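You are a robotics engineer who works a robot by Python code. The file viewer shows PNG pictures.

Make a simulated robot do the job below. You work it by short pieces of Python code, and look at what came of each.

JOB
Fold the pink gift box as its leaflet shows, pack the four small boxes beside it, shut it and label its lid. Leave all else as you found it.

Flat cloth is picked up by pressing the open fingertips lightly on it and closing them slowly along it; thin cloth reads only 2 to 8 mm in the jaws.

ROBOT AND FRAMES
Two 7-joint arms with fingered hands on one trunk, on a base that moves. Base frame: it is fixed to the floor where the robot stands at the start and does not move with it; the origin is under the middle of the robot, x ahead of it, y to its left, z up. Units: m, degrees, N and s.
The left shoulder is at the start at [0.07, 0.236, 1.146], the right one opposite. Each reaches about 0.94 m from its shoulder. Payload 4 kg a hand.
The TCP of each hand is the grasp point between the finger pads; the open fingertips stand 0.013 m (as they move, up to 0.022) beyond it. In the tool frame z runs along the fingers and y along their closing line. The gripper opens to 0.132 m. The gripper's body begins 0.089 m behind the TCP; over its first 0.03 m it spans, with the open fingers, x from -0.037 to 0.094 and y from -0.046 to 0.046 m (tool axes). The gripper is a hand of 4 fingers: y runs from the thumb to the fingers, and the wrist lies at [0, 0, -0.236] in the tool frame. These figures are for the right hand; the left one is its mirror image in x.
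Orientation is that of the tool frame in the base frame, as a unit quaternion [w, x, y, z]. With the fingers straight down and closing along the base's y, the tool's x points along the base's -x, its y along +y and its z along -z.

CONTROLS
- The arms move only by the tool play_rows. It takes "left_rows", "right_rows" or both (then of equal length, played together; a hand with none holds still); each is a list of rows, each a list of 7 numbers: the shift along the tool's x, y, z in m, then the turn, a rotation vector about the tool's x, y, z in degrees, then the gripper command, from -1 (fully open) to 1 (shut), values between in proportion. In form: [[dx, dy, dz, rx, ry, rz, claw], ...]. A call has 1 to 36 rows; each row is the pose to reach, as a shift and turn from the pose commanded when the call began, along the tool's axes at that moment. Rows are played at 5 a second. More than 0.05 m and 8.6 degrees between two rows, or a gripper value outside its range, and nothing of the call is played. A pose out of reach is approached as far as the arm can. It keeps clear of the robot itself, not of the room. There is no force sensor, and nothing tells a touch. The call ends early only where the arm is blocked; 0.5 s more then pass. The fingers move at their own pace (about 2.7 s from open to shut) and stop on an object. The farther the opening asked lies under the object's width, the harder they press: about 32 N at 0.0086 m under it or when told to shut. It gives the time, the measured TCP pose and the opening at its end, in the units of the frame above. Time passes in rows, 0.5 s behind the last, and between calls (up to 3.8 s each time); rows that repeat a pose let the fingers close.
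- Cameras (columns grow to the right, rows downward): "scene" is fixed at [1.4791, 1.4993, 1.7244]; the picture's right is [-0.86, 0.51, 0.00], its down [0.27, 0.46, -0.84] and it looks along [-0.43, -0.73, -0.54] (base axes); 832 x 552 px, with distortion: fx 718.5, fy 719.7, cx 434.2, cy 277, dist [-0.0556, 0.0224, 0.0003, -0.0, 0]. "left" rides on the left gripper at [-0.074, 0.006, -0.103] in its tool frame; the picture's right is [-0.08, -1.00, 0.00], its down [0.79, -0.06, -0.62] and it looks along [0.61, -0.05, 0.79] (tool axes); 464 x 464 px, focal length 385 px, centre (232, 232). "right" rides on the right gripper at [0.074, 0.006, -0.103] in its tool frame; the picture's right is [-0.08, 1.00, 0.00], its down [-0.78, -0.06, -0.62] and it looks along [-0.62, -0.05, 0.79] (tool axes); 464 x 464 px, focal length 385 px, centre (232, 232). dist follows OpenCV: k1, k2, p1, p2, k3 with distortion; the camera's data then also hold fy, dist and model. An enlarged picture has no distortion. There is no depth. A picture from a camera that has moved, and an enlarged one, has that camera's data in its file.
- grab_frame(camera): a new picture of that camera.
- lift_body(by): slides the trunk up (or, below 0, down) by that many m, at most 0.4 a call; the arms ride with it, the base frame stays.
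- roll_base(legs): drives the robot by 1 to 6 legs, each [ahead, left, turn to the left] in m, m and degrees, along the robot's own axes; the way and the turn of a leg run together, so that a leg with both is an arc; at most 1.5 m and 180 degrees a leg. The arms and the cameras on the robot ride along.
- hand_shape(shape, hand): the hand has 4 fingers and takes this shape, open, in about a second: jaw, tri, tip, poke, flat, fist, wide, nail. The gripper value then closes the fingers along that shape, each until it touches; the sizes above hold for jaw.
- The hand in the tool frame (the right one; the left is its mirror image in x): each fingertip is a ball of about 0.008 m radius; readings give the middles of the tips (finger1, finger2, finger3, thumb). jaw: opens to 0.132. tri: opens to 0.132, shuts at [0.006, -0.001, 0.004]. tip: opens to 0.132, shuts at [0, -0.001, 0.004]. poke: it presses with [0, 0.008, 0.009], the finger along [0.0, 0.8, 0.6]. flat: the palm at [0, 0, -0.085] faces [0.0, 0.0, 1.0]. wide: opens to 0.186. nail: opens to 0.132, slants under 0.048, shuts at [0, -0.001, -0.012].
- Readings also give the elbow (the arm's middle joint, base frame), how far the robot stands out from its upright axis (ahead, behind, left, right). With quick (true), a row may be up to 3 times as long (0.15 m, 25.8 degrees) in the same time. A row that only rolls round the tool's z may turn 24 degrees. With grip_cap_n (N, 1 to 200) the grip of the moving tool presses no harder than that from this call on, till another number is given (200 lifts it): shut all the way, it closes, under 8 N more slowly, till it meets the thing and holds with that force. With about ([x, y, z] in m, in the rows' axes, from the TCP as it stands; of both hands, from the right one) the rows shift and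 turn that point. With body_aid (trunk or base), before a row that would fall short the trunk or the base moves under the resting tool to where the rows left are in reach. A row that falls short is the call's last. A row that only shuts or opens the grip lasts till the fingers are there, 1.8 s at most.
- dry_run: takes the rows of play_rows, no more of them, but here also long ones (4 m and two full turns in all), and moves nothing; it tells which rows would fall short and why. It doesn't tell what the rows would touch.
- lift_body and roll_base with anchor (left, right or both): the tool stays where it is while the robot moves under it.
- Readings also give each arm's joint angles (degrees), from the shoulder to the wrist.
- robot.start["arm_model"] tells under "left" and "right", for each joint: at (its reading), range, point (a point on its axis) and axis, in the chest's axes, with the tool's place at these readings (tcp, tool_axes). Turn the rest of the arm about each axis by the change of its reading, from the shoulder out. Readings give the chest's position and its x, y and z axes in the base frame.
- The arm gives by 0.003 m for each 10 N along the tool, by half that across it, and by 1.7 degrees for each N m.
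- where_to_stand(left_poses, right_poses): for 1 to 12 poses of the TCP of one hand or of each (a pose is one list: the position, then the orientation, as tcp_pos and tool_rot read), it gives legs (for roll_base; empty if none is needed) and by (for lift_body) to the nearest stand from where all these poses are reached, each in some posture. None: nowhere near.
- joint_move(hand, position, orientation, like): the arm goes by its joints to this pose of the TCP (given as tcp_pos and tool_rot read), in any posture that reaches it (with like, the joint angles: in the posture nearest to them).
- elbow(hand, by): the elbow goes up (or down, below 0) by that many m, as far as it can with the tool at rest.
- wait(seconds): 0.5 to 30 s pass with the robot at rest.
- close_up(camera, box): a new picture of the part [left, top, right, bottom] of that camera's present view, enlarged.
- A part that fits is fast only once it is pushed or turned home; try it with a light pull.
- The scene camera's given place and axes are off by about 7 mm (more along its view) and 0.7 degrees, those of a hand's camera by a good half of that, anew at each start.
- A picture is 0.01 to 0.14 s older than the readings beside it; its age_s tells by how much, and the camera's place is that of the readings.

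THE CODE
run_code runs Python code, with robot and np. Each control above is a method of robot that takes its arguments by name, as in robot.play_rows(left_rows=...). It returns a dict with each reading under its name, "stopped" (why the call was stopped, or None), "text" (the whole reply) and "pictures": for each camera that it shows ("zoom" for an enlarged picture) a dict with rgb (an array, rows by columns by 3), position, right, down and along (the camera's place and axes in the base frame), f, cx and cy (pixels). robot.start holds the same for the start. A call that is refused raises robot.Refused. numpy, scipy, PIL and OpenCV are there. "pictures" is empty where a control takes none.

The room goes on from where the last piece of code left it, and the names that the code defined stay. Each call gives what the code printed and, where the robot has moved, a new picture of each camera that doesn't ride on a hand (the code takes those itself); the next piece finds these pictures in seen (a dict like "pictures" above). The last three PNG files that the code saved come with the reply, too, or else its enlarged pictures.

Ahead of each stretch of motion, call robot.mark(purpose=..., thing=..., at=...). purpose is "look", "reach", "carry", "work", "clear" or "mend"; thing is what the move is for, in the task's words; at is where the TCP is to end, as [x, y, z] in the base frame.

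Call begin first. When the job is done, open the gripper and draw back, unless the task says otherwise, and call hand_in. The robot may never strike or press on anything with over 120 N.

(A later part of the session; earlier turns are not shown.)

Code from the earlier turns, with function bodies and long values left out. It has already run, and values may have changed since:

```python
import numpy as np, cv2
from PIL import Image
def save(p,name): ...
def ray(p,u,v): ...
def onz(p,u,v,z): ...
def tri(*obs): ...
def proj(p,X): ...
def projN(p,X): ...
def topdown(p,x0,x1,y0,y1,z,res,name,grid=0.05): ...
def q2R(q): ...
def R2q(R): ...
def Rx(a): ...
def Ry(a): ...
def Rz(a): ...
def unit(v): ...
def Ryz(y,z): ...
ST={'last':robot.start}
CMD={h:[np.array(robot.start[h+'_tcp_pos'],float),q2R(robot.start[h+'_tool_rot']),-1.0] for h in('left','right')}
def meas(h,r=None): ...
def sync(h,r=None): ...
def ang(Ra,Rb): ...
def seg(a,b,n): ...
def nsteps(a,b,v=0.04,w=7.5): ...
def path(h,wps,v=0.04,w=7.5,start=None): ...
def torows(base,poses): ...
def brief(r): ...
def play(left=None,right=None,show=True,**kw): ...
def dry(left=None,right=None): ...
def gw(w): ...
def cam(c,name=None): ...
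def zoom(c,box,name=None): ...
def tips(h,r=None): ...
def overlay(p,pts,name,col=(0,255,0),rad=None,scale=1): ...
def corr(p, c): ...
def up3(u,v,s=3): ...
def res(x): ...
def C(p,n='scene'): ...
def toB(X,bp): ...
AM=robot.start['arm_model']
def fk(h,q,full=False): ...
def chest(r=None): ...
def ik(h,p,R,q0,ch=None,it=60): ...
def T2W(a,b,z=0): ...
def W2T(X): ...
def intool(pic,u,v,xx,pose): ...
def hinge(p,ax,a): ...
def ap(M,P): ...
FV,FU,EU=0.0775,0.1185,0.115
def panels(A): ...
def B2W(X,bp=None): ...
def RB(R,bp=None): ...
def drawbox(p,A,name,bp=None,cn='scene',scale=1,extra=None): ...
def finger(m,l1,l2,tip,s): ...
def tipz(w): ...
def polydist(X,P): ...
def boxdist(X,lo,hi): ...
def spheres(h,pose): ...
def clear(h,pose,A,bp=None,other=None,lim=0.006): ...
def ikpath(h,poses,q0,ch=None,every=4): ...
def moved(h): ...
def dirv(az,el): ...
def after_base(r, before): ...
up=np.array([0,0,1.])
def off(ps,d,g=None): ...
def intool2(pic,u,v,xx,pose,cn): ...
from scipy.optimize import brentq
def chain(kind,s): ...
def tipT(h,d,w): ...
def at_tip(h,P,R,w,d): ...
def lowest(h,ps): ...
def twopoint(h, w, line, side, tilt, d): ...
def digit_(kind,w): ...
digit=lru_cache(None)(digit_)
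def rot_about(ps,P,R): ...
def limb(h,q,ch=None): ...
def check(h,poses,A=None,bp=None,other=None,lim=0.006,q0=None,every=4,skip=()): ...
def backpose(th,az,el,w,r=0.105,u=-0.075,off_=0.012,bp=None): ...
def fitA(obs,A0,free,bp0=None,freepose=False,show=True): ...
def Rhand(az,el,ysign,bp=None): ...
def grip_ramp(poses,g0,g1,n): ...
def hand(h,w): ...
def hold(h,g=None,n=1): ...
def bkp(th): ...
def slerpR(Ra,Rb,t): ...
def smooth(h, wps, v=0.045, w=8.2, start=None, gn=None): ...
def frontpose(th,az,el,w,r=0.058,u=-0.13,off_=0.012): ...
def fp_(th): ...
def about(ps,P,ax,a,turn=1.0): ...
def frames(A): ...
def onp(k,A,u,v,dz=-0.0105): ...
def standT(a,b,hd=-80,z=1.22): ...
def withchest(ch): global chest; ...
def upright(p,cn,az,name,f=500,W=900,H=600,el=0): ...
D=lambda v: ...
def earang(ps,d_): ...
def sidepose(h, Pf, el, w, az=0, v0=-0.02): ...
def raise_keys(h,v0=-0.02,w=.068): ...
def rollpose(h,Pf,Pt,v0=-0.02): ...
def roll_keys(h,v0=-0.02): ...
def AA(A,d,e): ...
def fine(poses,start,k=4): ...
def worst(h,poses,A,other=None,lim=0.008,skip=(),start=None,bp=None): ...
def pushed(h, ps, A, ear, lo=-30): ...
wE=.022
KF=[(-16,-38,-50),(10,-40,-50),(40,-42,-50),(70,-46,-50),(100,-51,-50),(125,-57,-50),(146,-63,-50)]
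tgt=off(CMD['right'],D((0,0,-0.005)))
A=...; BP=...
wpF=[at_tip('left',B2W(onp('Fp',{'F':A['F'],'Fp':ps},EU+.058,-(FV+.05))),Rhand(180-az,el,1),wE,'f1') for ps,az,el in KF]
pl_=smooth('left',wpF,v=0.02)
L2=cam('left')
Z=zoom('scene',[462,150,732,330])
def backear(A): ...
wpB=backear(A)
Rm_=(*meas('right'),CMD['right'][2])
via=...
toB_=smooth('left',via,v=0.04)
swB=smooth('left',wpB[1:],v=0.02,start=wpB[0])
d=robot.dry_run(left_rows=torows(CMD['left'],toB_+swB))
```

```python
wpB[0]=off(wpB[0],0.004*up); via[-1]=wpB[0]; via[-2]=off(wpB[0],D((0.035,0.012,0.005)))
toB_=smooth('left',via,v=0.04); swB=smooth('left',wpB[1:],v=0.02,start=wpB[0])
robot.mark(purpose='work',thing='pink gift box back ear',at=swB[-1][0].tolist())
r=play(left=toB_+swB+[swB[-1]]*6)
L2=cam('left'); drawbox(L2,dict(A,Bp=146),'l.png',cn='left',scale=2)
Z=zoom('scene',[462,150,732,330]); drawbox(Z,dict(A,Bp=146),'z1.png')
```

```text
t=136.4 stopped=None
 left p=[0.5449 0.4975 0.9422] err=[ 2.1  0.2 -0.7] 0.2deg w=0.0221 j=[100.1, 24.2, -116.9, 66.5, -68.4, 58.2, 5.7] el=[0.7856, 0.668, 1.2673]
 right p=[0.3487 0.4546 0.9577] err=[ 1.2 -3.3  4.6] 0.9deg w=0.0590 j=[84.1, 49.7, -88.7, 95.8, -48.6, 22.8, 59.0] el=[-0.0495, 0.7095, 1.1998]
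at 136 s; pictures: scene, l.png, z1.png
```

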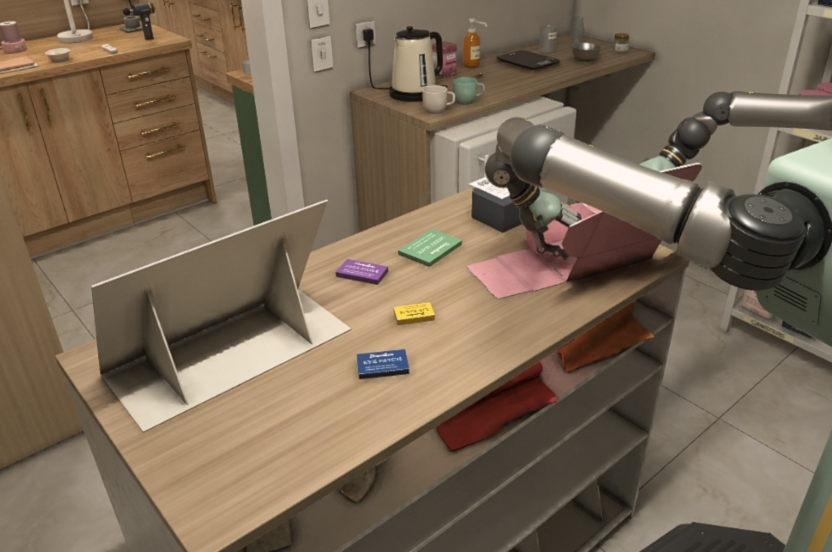

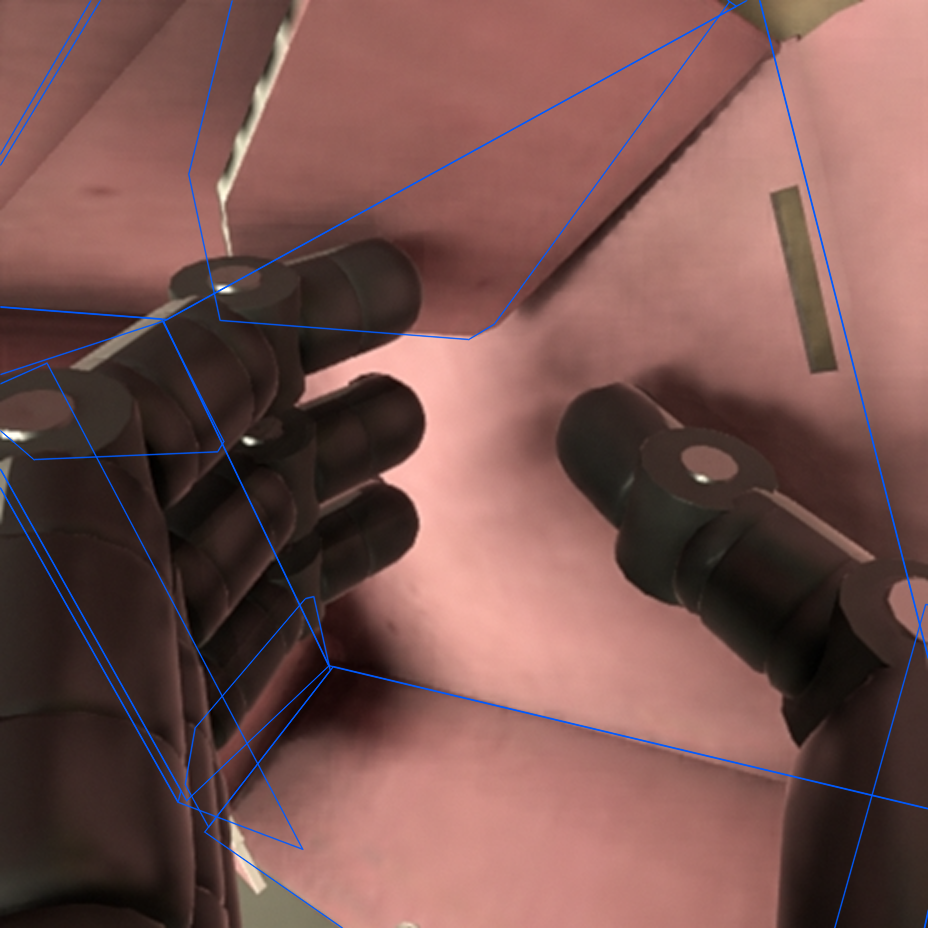

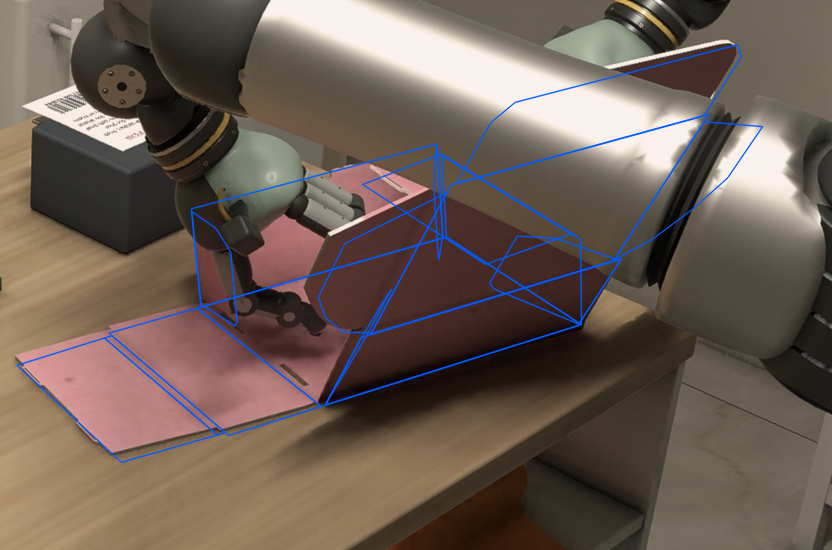

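```python
A,BP=fitA([('scene',Z,'Ip',1,16,356),('scene',Z,'Ip',2,114,452),('scene',Z,'Op',2,222,428),('scene',Z,'Op',1,109,327),('scene',Z,'Wp',4,329,234),('scene',Z,'T',4,726,41),('left',L2,'floor',2,*up3(783,45,2))],A,['B'],freepose=True)
A['Bp']=76
def Rstr(e,yaw=0,roll=0): return RB(Rz(yaw)@Ryz((0,-1,0),dirv(180,-e))@Rz(roll))
preS=(B2W((0.185,0,0.05)),Rstr(28),gw(.06))
via=[wpB[5],off(wpB[4],D((0.02,-0.008,0.004))),(B2W((0.185,0.015,0.058)),slerpR(wpB[4][1],preS[1],.45),gw(.03)),preS]
pl_=smooth('left',via,v=0.04); print(len(pl_),worst('left',pl_[2:],A,Rm_,0.012,start=pl_[1])); q=check('left',pl_,{'B':A['B']},lim=-1,every=4)
for e in(22,28,35):
    P=(B2W((0.095,0,0.035)),Rstr(e),-1); print(e,ik('left',P[0],P[1],q)[:2])
d=robot.dry_run(left_rows=torows(CMD['left'],pl_)); print(d['text'][:200])
```

```text
{'B': 68.5} [ 0.4609  0.4668  0.8937 -4.9497] res mm [-1.7 -0.4 -2.   0.7 -1.5  0.3 -1.4 -1.2  0.2  0.2  0.8 -0.9 -3.1 -0.9]
16 {'f2/Bp': (5.0, -0.8), 'f2tip/Bp': (5.0, -0.8), 'f3/Bp': (3.0, -0.8), 'f3tip/Bp': (-4.0, -0.8)}
l 0 [ 101   25 -122   62  -69   64    1]  []
l 4 [ 100   21 -139   47  -72   87    6]  []
l 8 [  94   19 -145   36  -72  102   31]  []
l 12 [  90   25 -127   34  -82   92   56]  []
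l 15 [ 78  39 -84  48 -82  57  91]  []
22 (array([ 64.4722,  37.9549, -65.    ,  60.4349, -73.8796,  45.5899, 103.3537]), np.float64(8.557438924636271e-05))
28 (array([ 65.7268,  38.8736, -64.5785,  64.6002, -74.2043,  39.3143, 107.0348]), np.float64(0.00017980058016118963))
35 (array([ 67.8065,  39.1898, -65.0347,  68.453 , -75.2563,  32.6721, 110.8179]), np.float64(1.5409786773032244e-05))
every row is in reach
left fingertips at the last pose, as now bent (base frame): [[0.628, 0.432, 0.961], [0.64, 0.432, 0.941], [0.651, 0.431, 0.921], [0.644, 0.471, 0.941]]
at 136 s; pictures: scene
```

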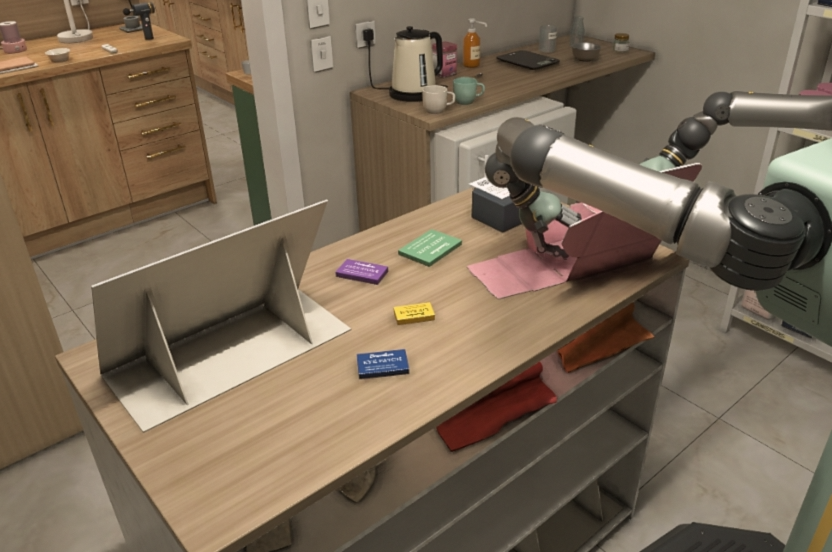

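```python
import inspect
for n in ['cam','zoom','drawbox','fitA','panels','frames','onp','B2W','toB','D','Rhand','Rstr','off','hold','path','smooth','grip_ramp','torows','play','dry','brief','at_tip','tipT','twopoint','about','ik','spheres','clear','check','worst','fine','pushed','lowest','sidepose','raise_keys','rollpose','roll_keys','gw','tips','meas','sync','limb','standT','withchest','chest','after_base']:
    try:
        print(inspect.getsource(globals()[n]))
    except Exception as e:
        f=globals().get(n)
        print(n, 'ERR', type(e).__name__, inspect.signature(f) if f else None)
```

```text
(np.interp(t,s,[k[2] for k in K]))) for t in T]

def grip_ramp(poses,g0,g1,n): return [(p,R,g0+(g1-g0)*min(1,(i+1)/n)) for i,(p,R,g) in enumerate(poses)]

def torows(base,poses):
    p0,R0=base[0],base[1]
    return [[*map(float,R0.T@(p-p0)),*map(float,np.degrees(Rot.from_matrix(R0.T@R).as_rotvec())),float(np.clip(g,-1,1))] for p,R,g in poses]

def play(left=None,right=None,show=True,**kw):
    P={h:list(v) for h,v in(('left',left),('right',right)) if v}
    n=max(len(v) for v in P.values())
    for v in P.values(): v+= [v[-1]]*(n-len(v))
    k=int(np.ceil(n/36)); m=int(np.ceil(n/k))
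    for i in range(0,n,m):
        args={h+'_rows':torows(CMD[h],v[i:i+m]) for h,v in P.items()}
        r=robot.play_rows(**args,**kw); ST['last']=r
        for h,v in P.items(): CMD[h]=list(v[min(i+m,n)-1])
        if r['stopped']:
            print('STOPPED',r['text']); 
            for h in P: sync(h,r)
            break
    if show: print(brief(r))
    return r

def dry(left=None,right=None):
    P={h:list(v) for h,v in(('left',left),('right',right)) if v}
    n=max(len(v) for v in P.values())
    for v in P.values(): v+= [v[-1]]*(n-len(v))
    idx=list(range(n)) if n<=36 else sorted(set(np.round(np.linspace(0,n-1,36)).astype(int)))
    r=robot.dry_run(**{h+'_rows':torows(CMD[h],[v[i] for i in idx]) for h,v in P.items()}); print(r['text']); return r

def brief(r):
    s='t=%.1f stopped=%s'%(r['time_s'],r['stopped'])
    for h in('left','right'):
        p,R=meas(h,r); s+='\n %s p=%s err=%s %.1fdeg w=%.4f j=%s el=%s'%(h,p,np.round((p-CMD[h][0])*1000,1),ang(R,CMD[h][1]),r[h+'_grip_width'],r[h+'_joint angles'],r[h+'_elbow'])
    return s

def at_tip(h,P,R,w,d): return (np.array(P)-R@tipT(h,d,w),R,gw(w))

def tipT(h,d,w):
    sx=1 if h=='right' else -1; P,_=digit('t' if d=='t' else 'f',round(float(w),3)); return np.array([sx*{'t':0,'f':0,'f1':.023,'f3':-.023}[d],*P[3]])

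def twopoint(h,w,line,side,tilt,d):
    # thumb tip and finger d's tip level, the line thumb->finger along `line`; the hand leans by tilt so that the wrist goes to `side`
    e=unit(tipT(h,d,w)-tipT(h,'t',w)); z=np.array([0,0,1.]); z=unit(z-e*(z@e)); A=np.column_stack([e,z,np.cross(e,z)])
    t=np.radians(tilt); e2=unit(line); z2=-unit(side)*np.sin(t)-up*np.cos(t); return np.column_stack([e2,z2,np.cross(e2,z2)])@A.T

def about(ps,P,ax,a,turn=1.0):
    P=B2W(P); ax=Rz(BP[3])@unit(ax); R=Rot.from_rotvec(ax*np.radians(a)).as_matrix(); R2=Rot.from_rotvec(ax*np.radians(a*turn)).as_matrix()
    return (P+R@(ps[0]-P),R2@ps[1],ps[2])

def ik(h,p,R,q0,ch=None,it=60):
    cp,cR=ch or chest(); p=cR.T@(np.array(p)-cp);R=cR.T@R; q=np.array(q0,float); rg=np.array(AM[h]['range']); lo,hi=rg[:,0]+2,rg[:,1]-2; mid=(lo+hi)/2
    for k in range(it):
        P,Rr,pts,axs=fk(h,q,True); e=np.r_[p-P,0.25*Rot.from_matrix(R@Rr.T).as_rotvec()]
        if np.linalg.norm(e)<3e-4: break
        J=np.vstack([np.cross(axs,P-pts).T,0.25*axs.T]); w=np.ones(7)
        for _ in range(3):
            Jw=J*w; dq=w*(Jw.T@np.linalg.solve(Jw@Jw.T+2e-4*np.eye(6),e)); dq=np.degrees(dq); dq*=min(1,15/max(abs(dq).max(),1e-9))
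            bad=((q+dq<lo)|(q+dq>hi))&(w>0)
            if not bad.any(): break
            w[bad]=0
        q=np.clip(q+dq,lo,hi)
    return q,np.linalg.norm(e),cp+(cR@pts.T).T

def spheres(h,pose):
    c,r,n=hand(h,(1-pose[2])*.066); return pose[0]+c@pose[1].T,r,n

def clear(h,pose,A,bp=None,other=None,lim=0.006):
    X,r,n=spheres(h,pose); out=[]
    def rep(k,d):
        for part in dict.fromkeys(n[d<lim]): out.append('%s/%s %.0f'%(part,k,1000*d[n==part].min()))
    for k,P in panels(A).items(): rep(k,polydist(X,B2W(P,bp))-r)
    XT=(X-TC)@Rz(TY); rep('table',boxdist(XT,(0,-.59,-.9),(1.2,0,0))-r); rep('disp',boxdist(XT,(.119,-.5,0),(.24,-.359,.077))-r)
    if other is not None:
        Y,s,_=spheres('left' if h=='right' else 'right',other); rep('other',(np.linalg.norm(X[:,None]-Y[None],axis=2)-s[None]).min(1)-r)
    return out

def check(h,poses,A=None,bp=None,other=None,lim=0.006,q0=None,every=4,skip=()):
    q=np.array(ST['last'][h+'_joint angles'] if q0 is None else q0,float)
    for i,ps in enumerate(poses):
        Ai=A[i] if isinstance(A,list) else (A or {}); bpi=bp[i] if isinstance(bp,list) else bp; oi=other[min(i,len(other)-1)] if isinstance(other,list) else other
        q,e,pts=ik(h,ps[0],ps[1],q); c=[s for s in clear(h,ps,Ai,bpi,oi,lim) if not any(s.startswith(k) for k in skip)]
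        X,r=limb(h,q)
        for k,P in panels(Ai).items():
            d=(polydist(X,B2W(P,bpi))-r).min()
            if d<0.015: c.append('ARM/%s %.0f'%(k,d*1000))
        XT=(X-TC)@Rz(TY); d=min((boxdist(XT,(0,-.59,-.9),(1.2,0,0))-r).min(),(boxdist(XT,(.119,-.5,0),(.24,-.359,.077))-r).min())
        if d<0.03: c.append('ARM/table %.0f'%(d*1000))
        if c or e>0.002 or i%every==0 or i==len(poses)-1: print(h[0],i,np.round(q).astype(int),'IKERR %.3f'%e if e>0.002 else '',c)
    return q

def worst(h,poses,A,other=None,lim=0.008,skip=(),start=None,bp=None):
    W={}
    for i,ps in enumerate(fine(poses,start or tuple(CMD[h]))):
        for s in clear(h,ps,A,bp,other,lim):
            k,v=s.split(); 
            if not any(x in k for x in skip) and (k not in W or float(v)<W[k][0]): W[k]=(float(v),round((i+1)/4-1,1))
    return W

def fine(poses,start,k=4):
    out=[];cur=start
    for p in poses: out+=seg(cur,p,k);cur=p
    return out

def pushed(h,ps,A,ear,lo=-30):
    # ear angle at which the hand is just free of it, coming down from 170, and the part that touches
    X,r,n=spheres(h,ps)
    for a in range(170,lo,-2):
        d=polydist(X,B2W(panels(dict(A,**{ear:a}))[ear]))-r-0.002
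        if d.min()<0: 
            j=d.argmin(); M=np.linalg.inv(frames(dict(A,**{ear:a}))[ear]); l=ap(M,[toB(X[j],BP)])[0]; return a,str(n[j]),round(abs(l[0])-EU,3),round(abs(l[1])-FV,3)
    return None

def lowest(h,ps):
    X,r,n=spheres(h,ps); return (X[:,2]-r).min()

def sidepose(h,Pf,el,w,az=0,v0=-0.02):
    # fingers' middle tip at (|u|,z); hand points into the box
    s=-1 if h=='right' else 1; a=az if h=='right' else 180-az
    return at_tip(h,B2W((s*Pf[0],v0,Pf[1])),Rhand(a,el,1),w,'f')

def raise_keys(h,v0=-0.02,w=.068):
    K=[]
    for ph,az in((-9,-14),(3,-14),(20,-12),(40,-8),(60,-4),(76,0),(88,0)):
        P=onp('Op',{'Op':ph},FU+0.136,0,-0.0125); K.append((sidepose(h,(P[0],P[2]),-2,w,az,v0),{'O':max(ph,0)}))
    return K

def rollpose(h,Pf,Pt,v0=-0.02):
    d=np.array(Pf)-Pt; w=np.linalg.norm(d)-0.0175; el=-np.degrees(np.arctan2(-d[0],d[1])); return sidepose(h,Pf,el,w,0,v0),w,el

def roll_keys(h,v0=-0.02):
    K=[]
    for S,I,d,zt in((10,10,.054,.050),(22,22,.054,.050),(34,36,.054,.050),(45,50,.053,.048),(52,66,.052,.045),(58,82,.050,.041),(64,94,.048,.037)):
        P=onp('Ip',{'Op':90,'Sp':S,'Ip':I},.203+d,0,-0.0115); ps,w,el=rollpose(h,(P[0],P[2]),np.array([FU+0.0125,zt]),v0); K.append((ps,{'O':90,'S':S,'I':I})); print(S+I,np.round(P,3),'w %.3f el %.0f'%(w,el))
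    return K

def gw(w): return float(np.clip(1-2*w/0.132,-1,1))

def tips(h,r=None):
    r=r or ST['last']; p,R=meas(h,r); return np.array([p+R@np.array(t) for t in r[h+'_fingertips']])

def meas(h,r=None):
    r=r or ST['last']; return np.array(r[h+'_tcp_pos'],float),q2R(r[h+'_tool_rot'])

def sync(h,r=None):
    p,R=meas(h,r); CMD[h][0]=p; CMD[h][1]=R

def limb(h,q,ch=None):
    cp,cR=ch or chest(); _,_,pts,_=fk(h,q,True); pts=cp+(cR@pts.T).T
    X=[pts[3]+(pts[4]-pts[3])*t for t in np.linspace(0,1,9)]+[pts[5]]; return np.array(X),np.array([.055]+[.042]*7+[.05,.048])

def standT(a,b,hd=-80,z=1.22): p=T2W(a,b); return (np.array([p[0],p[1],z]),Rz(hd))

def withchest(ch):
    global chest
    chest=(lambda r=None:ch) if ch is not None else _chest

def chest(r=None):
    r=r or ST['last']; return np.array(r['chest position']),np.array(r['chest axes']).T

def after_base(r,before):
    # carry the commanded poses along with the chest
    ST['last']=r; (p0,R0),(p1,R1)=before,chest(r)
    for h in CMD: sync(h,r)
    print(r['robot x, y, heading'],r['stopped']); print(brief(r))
at 136 s; pictures: none, as the robot has not moved
```

```python
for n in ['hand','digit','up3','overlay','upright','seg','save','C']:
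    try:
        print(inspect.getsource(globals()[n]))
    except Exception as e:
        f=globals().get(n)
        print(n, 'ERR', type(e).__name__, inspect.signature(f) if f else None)
print(A, BP)
print(brief(ST['last']))
ps=cam('scene'); pl=cam('left'); pr=cam('right')
save(ps['rgb'],'s.png'); save(pl['rgb'],'l.png'); save(pr['rgb'],'r.png')
```

```text
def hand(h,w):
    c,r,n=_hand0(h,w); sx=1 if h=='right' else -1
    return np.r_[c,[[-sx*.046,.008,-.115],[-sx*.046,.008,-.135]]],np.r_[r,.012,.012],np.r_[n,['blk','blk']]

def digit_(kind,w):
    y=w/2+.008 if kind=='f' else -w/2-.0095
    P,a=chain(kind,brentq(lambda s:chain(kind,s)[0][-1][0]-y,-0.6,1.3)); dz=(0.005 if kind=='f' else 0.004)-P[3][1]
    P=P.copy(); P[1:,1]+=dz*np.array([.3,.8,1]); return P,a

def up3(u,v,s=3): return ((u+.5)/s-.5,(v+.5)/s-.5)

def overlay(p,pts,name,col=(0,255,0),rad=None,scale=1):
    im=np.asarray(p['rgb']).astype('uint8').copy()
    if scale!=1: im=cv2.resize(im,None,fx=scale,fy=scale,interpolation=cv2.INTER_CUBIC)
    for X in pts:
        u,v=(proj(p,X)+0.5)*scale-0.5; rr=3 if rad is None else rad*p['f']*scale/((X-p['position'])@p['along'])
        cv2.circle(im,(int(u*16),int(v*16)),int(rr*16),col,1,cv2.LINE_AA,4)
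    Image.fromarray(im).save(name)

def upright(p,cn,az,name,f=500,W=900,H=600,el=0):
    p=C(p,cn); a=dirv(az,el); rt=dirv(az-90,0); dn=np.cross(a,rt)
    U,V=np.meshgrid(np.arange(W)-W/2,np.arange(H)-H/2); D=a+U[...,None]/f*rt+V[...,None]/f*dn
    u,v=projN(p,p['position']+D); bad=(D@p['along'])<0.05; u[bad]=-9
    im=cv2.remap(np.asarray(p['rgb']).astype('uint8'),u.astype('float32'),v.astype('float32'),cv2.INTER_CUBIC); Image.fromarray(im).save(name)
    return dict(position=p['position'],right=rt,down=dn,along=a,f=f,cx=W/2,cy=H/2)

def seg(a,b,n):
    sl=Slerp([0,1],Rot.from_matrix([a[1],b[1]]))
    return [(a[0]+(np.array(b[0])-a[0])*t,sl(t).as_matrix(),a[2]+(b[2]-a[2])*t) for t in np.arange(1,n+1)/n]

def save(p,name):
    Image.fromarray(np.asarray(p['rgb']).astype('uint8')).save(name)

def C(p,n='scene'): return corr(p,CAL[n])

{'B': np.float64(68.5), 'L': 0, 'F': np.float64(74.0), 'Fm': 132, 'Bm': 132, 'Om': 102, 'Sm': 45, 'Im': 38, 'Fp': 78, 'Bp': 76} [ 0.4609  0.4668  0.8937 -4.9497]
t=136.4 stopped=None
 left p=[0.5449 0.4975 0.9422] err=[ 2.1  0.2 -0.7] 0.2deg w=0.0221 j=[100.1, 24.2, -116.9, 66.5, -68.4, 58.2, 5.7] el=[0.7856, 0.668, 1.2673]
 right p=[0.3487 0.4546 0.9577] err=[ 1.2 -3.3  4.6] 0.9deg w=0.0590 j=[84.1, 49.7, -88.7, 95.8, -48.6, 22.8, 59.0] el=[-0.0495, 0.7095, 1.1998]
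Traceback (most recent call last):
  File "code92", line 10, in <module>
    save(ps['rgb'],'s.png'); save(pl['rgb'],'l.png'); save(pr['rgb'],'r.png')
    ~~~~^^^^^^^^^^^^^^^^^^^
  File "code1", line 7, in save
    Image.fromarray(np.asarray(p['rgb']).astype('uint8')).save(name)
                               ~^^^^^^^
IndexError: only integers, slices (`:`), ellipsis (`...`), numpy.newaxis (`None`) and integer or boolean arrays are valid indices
at 136 s; pictures: none, as the robot has not moved
```

```python
zs=zoom('scene',[380,180,620,340]); drawbox(zs,dict(A,Bp=142),'s.png'); save(pl,'l.png'); save(pr,'r.png')
print(len(pl_)); 
for ps_ in pl_[::3]+[pl_[-1]]: print(np.round(toB(ps_[0],BP),3), np.round(Rz(-BP[3])@ps_[1][:,2],2), np.round(Rz(-BP[3])@ps_[1][:,1],2), round(ps_[2],2))
```

```text
16
[0.117 0.034 0.053] [-0.59  0.33 -0.74] [-0.64  0.37  0.67] 0.67
[0.172 0.035 0.058] [-0.67  0.34 -0.66] [-0.68  0.09  0.73] 0.63
[0.184 0.02  0.058] [-0.75  0.31 -0.58] [-0.66 -0.32  0.68] 0.57
[0.185 0.011 0.058] [-0.83  0.23 -0.51] [-0.52 -0.68  0.53] 0.45
[0.186 0.004 0.055] [-0.87  0.12 -0.47] [-0.28 -0.92  0.28] 0.27
[0.185 0.    0.05 ] [-0.88  0.   -0.47] [-0. -1. -0.] 0.09
[0.185 0.    0.05 ] [-0.88  0.   -0.47] [-0. -1. -0.] 0.09
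at 136 s; pictures: s.png, l.png, r.png
```

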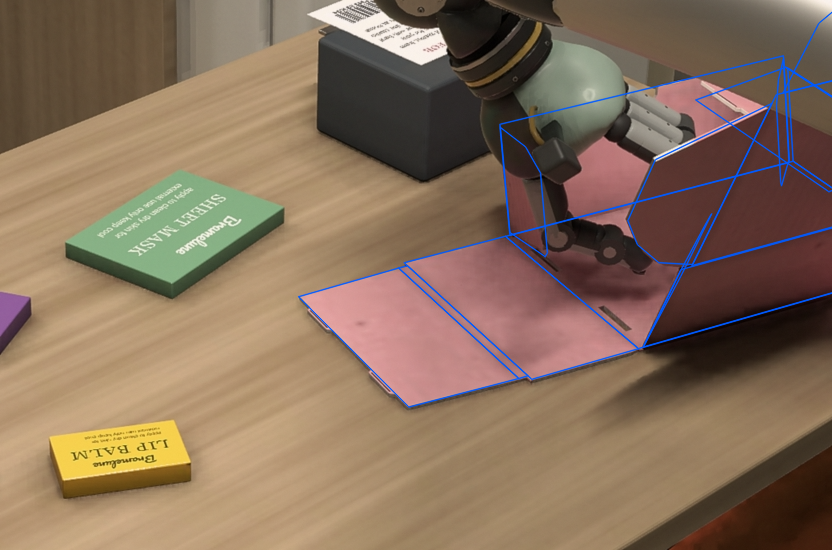

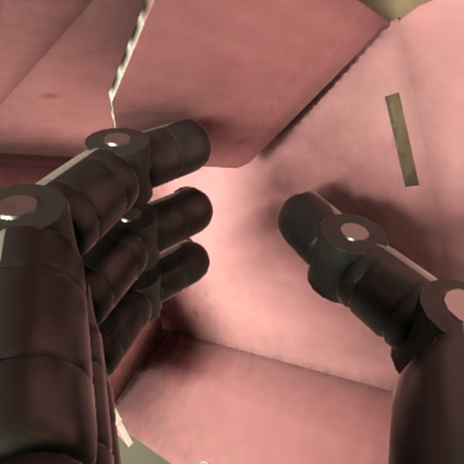

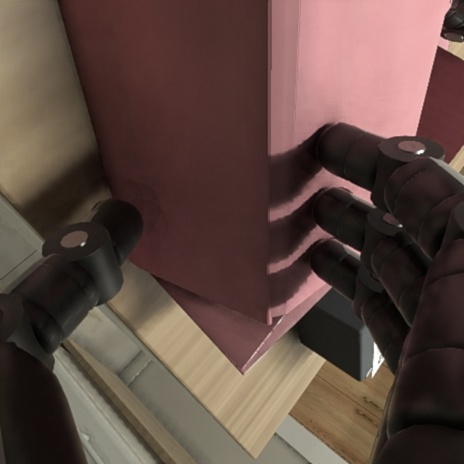

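```python
robot.mark(purpose='reach',thing='front and back walls of the pink gift box',at=[float(x) for x in pl_[-1][0]])
r=play(left=pl_)
r=robot.hand_shape(shape='wide',hand='left'); ST['last']=r; CMD['left'][2]=-1.0
print(brief(r)); print(r['left_fingertips']); print(np.round([toB(t,BP) for t in tips('left')],4))
pl=cam('left'); zs=zoom('scene',[400,160,680,346])
drawbox(pl,A,'l.png',cn='left',scale=2,extra=tips('left')); drawbox(zs,A,'s.png',extra=tips('left'))
```

```text
t=140.2 stopped=None
 left p=[0.6478 0.4516 0.9437] err=[ 2.6  0.8 -0. ] 0.3deg w=0.0582 j=[80.3, 42.9, -89.2, 55.6, -72.4, 59.2, 99.7] el=[0.8794, 0.7226, 1.1787]
 right p=[0.3487 0.4546 0.9573] err=[ 1.2 -3.3  4.2] 0.7deg w=0.0590 j=[84.1, 49.7, -88.7, 95.7, -48.6, 22.8, 58.9] el=[-0.0495, 0.7095, 1.1998]
t=141.1 stopped=None
 left p=[0.6479 0.4516 0.9439] err=[2.7 0.8 0.2] 0.2deg w=0.1510 j=[80.3, 42.9, -89.2, 55.6, -72.4, 59.3, 99.6] el=[0.8794, 0.7226, 1.1787]
 right p=[0.3488 0.4546 0.9573] err=[ 1.3 -3.3  4.2] 0.7deg w=0.0590 j=[84.1, 49.7, -88.7, 95.7, -48.6, 22.8, 58.9] el=[-0.0495, 0.7095, 1.1998]
[[-0.0229, 0.1, -0.0113], [0.0001, 0.1012, -0.0115], [0.0231, 0.1005, -0.0116], [-0.0003, -0.0971, -0.0114]]
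[[ 0.1869 -0.0989  0.076 ]
 [ 0.1978 -0.1002  0.0558]
 [ 0.2086 -0.0995  0.0355]
 [ 0.1976  0.0981  0.0555]]
at 141 s; pictures: scene, l.png, s.png
```

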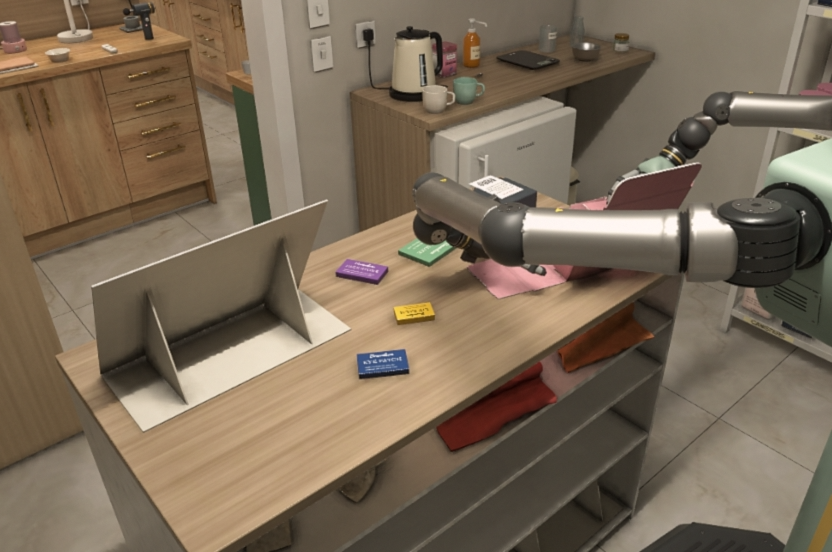

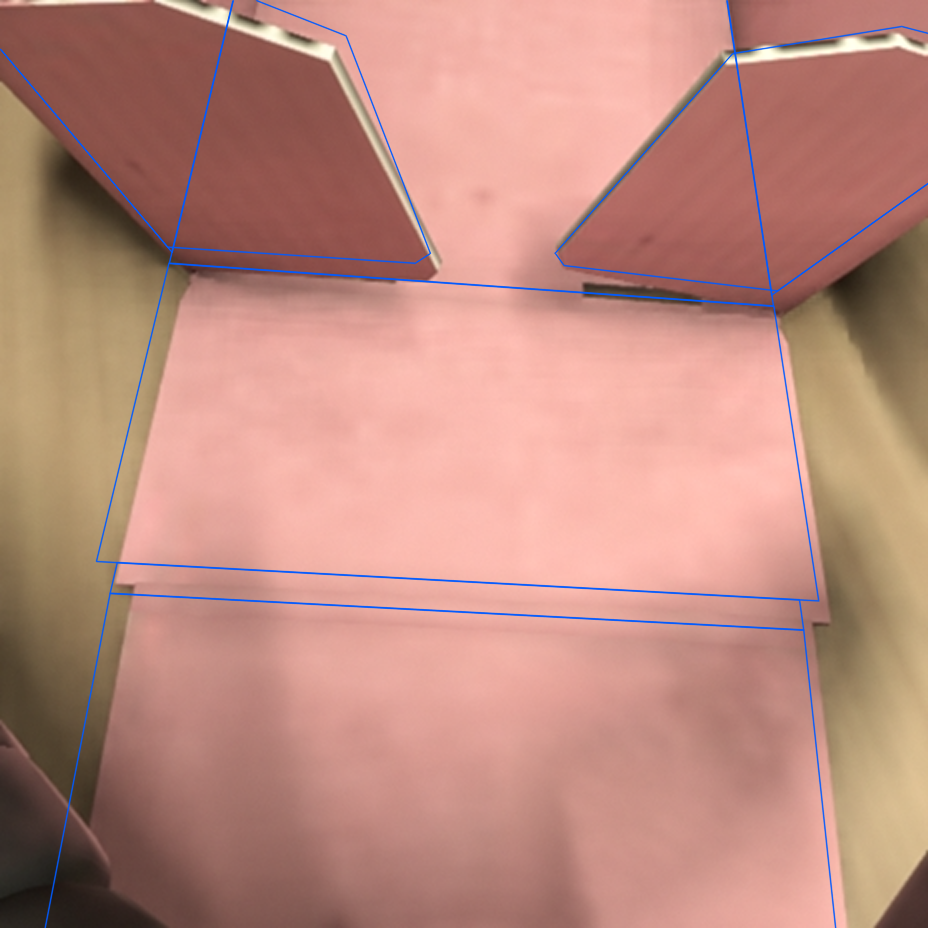

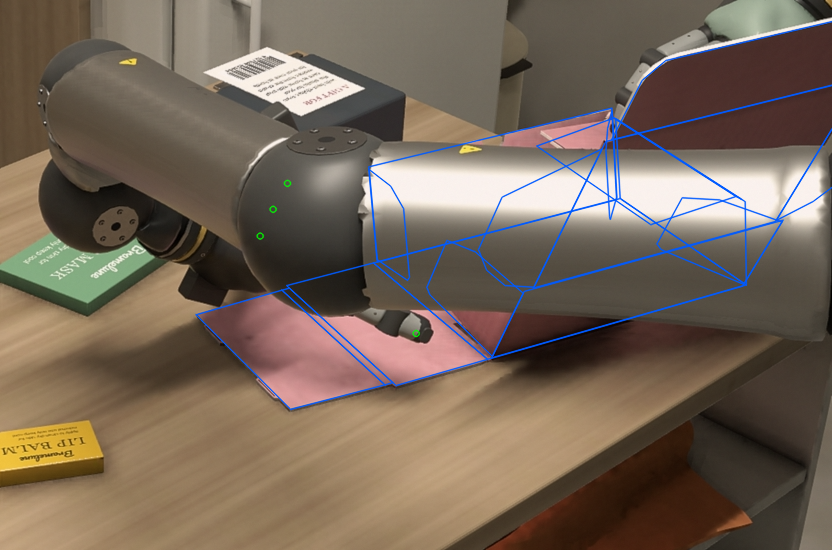

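```python
r=robot.dry_run(left_rows=[[0,0,0,0,0,0,-1]]); print(r['text'][:600])
pl=cam('left'); big=cv2.resize(np.asarray(pl['rgb']).astype('uint8'),None,fx=2,fy=2,interpolation=cv2.INTER_CUBIC); Image.fromarray(big).save('l.png')
U=lambda u,v:up3(u,v,2)
obs=[('left',pl,'Op',1,*U(115,583)),('left',pl,'Op',2,*U(829,623)),('left',pl,'Op',0,*U(190,272)),('left',pl,'Op',3,*U(778,314)),
('left',pl,'Fp',3,*U(336,50)),('left',pl,'Fp',2,*U(440,266)),('left',pl,'Bp',3,*U(724,52)),('left',pl,'Bp',2,*U(556,255)),('left',pl,'Bp',4,*U(903,36))]
A2,bp2=fitA(obs,A,['F','B','Fp','Bp'],freepose=True)
drawbox(pl,A2,'l2.png',bp=bp2,cn='left',scale=2,extra=tips('left'))
zs=zoom('scene',[460,180,700,340],'s.png')
```

```text
every row is in reach
left fingertips at the last pose, as now bent (base frame): [[0.637, 0.35, 0.969], [0.647, 0.35, 0.949], [0.66, 0.347, 0.929], [0.666, 0.549, 0.949]]
{'F': 71.4, 'B': 70.5, 'Fp': 76.2, 'Bp': 80.1} [ 0.465   0.4702  0.8937 -5.1085] res mm [-2.6 -1.8  2.6 -1.4 -3.8  1.2  4.   2.   0.4 -0.5 -1.1  0.4  0.9  1.1  1.4 -0.1 -1.2 -1.8]
at 141 s; pictures: scene, l.png, l2.png, s.png
```

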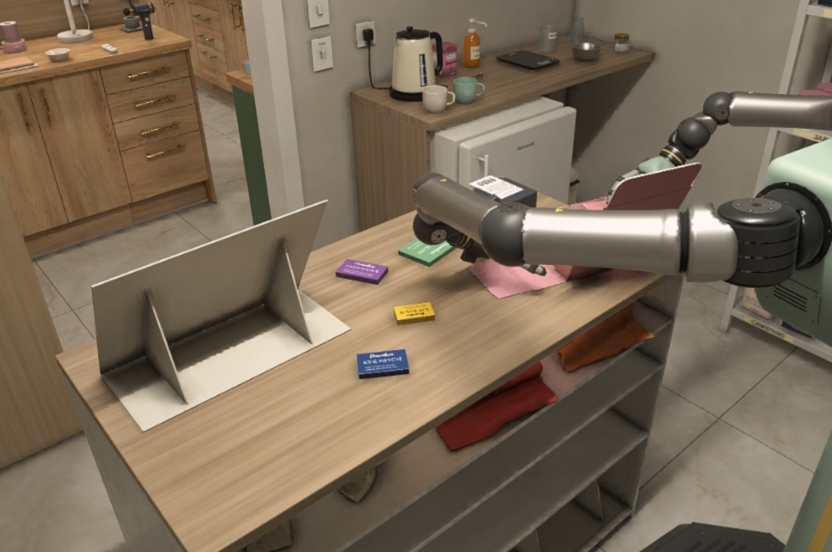

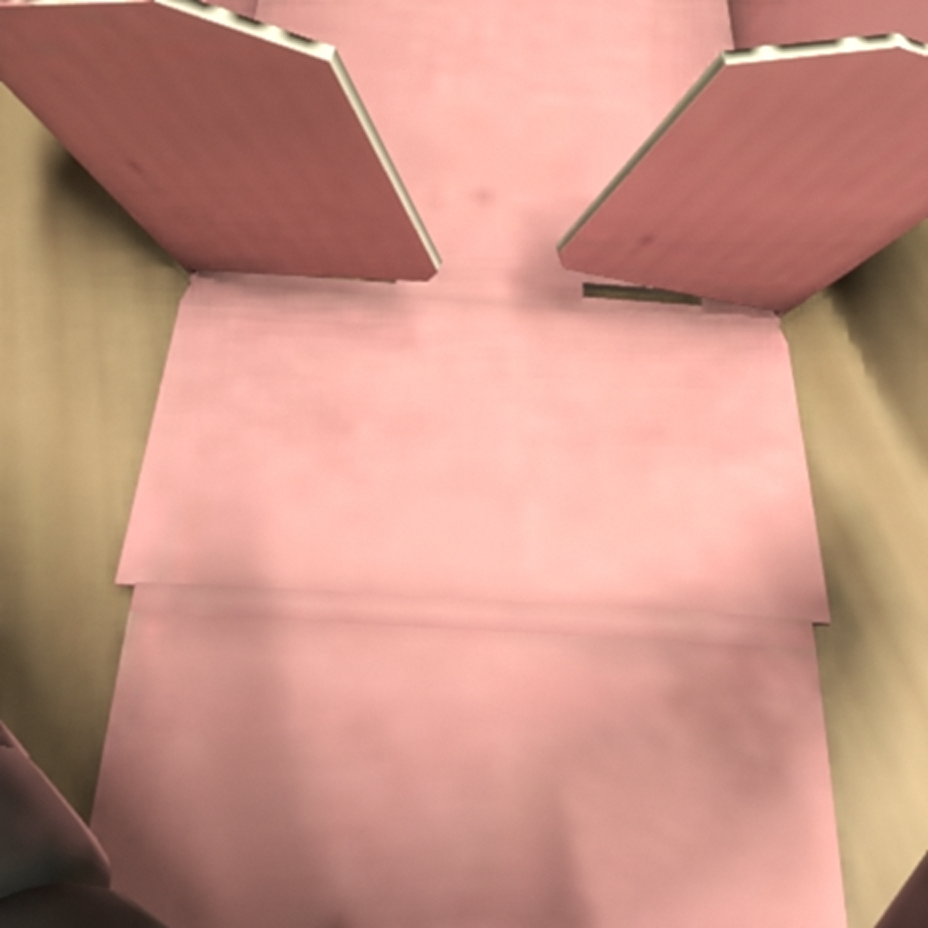

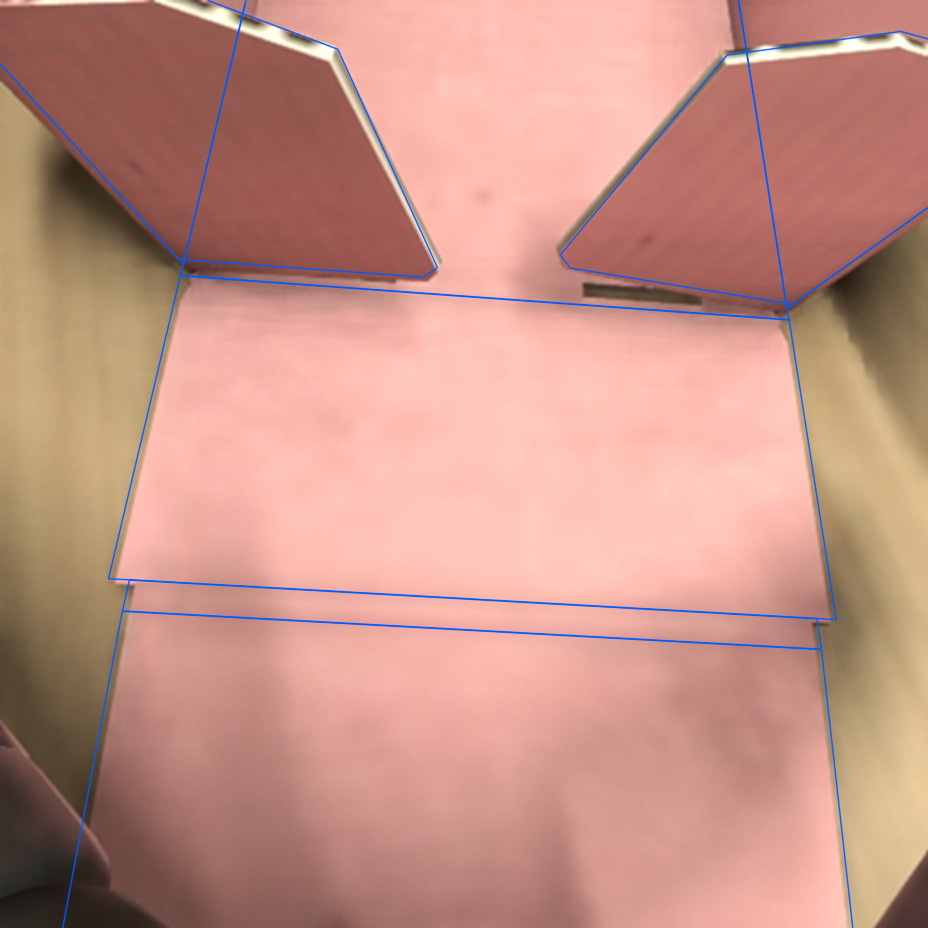

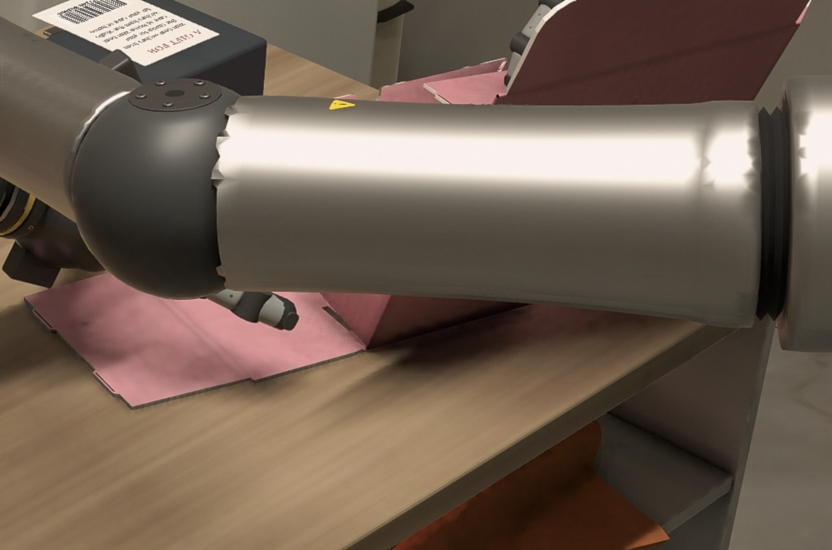

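```python
print(AM['left']['range'])
A.update(F=71.5,B=70.5,Fp=76.5,Bp=79.5)
BPL=bp2.copy()
def earpt(side,th,ear,d=0.040,r=0.0085):
    # centre of a finger link lying on the ear's top edge, d from its hinge (box frame)
    s=-1 if side=='F' else 1; h=0.0745-0.0035*d/0.0473
    return ap(frames({side:th,side+'p':ear})[side+'p'],[(EU+d,s*(FV+h+r),-0.0015)])[0]
def earpress(th,e=5,yaw=0,d=0.040,dz=0,over=0.012,bp=None,thB=None):
    Pf=earpt('F',th,A['Fp'],d); Pt=earpt('B',th if thB is None else thB,A['Bp'],d)
    def link(kind,w):
        P,_=digit(kind,round(w,3)); q=P[3]+(P[2]-P[3])*over/np.linalg.norm(P[2]-P[3]); return np.array([0.023 if kind=='f' else 0,*q])
    L=np.linalg.norm((Pf-Pt)[1:])/np.cos(np.radians(yaw))
    w=brentq(lambda w:np.linalg.norm(link('f',w)-link('t',w))-L,0.01,0.132)
    ro=brentq(lambda ro:(Rstr(e,yaw,ro)@(link('f',w)-link('t',w)))[2]-(Pf-Pt)[2],-40,40)
    R=Rstr(e,yaw,ro); mid=B2W((Pf+Pt)/2,bp)+up*dz
    return (mid-R@(link('f',w)+link('t',w))/2,R,gw(w)),w,ro
q0=ST['last']['left_joint angles']
for e in (0,5,10,15,20):
  for yaw in (0,8,15):
    out=[]
    for th in (71,90):
        ps_,w,ro=earpress(th,e,yaw); q,er,pts=ik('left',ps_[0],ps_[1],q0); out.append((np.round(q).astype(int).tolist(),round(er,4),round(w,3),round(ro)))
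    print(e,yaw,out)
```

```text
[[-66.0, 170.0], [-23.0, 147.0], [-147.0, 147.0], [2.0, 144.0], [-84.0, 84.0], [-115.0, 115.0], [-172.0, 172.0]]
0 0 [([66, 41, -73, 58, -62, 74, 98], np.float64(0.0001), 0.116, 10), ([65, 41, -75, 58, -58, 75, 93], np.float64(0.0002), 0.046, 17)]
0 8 [([51, 46, -53, 71, -54, 59, 110], np.float64(0.0001), 0.117, 10), ([52, 47, -56, 71, -50, 61, 104], np.float64(0.0001), 0.047, 17)]
0 15 [([41, 49, -44, 81, -44, 51, 119], np.float64(0.0), 0.122, 9), ([42, 50, -47, 81, -41, 52, 112], np.float64(0.0), 0.05, 17)]
5 0 [([67, 42, -72, 61, -63, 68, 99], np.float64(0.0), 0.116, 10), ([67, 43, -75, 61, -60, 70, 93], np.float64(0.0001), 0.046, 17)]
5 8 [([54, 48, -55, 74, -54, 55, 112], np.float64(0.0), 0.117, 10), ([54, 48, -58, 74, -51, 57, 105], np.float64(0.0), 0.047, 17)]
5 15 [([44, 51, -47, 83, -45, 47, 121], np.float64(0.0), 0.122, 9), ([45, 52, -50, 83, -43, 48, 114], np.float64(0.0), 0.05, 17)]
10 0 [([68, 43, -72, 64, -64, 63, 101], np.float64(0.0), 0.116, 10), ([69, 44, -75, 64, -61, 65, 94], np.float64(0.0001), 0.046, 18)]
10 8 [([56, 49, -57, 76, -55, 52, 113], np.float64(0.0), 0.117, 10), ([57, 49, -60, 76, -53, 53, 106], np.float64(0.0), 0.047, 17)]
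10 15 [([48, 52, -49, 85, -47, 43, 122], np.float64(0.0), 0.122, 10), ([48, 53, -52, 85, -44, 44, 115], np.float64(0.0003), 0.05, 17)]
15 0 [([70, 44, -72, 66, -65, 59, 103], np.float64(0.0), 0.116, 10), ([70, 45, -75, 66, -62, 60, 96], np.float64(0.0001), 0.046, 18)]
15 8 [([59, 50, -59, 78, -57, 48, 114], np.float64(0.0), 0.117, 10), ([60, 50, -61, 78, -55, 49, 107], np.float64(0.0), 0.047, 18)]
15 15 [([51, 53, -52, 87, -49, 40, 123], np.float64(0.0002), 0.122, 10), ([52, 54, -54, 87, -47, 41, 116], np.float64(0.0001), 0.05, 17)]
20 0 [([72, 45, -73, 68, -66, 54, 104], np.float64(0.0), 0.116, 10), ([72, 45, -75, 69, -64, 55, 97], np.float64(0.0), 0.046, 18)]
20 8 [([62, 50, -61, 80, -59, 44, 116], np.float64(0.0), 0.117, 10), ([63, 50, -63, 80, -56, 45, 108], np.float64(0.0), 0.047, 18)]
20 15 [([55, 54, -55, 88, -51, 36, 124], np.float64(0.0001), 0.122, 10), ([55, 54, -57, 88, -49, 37, 117], np.float64(0.0001), 0.05, 17)]
at 141 s; pictures: none, as the robot has not moved
```

```python
BPM=(BP+BPL)/2
top,w,ro=earpress(71,3,0,0.038,0.009,0.014,BPM); print(w,ro,toB(top[0],BP))
CMD['left'][2]=gw(0.132)
mid=(B2W((0.165,0,0.100)),slerpR(CMD['left'][1],top[1],0.65),gw(0.125))
pl_=smooth('left',[mid,top],v=0.025,w=6)
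print(len(pl_),worst('left',pl_,A,lim=0.012))
check('left',pl_,A,every=3)
```

```text
0.12149999999885472 9.57378869294399 [0.1164 0.0045 0.1075]
5 {'f3tip/Fp': (7.0, 3.5), 'thtip/Bp': (9.0, 3.5), 'f3/Fp': (10.0, 4.0)}
l 0 [ 80  43 -90  54 -72  65  97]  []
l 3 [ 71  42 -76  57 -69  71  95]  []
l 4 [ 66  42 -69  59 -68  68  96]  []
at 141 s; pictures: none, as the robot has not moved
```

```python
robot.mark(purpose='reach',thing='far ears of the pink gift box',at=[float(x) for x in top[0]])
r=robot.hand_shape(shape='jaw',hand='left'); ST['last']=r
r=play(left=pl_)
print(np.round([toB(t,BP) for t in tips('left')],4)); print(np.round([toB(t,BP) for t in tips('right')],4))
pl=cam('left'); zs=zoom('scene',[460,160,700,320]); pr=cam('right')
drawbox(pl,A,'l.png',bp=BPL,cn='left',scale=2,extra=tips('left')); drawbox(zs,A,'s.png',extra=tips('left')); drawbox(pr,A,'r.png',cn='right',scale=2,extra=tips('right'))
```

```text
t=143.6 stopped=None
 left p=[0.5785 0.461  1.0015] err=[ 1.3 -0.2  0.3] 0.2deg w=0.1235 j=[65.2, 43.3, -69.1, 62.7, -63.1, 68.1, 100.6] el=[0.8806, 0.7467, 1.1195]
 right p=[0.3488 0.4546 0.9572] err=[ 1.3 -3.3  4.1] 0.7deg w=0.0589 j=[84.0, 49.6, -88.8, 95.6, -48.5, 22.8, 58.8] el=[-0.0507, 0.7081, 1.2006]
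[[ 0.1103 -0.0604  0.1414]
 [ 0.1115 -0.0639  0.1193]
 [ 0.1117 -0.0653  0.0963]
 [ 0.1135  0.0708  0.0968]]
[[-0.0807  0.0018  0.0882]
 [-0.0806 -0.021   0.0873]
 [-0.0802 -0.044   0.088 ]
 [-0.1348 -0.0222  0.0325]]
at 144 s; pictures: scene, l.png, s.png, r.png
```

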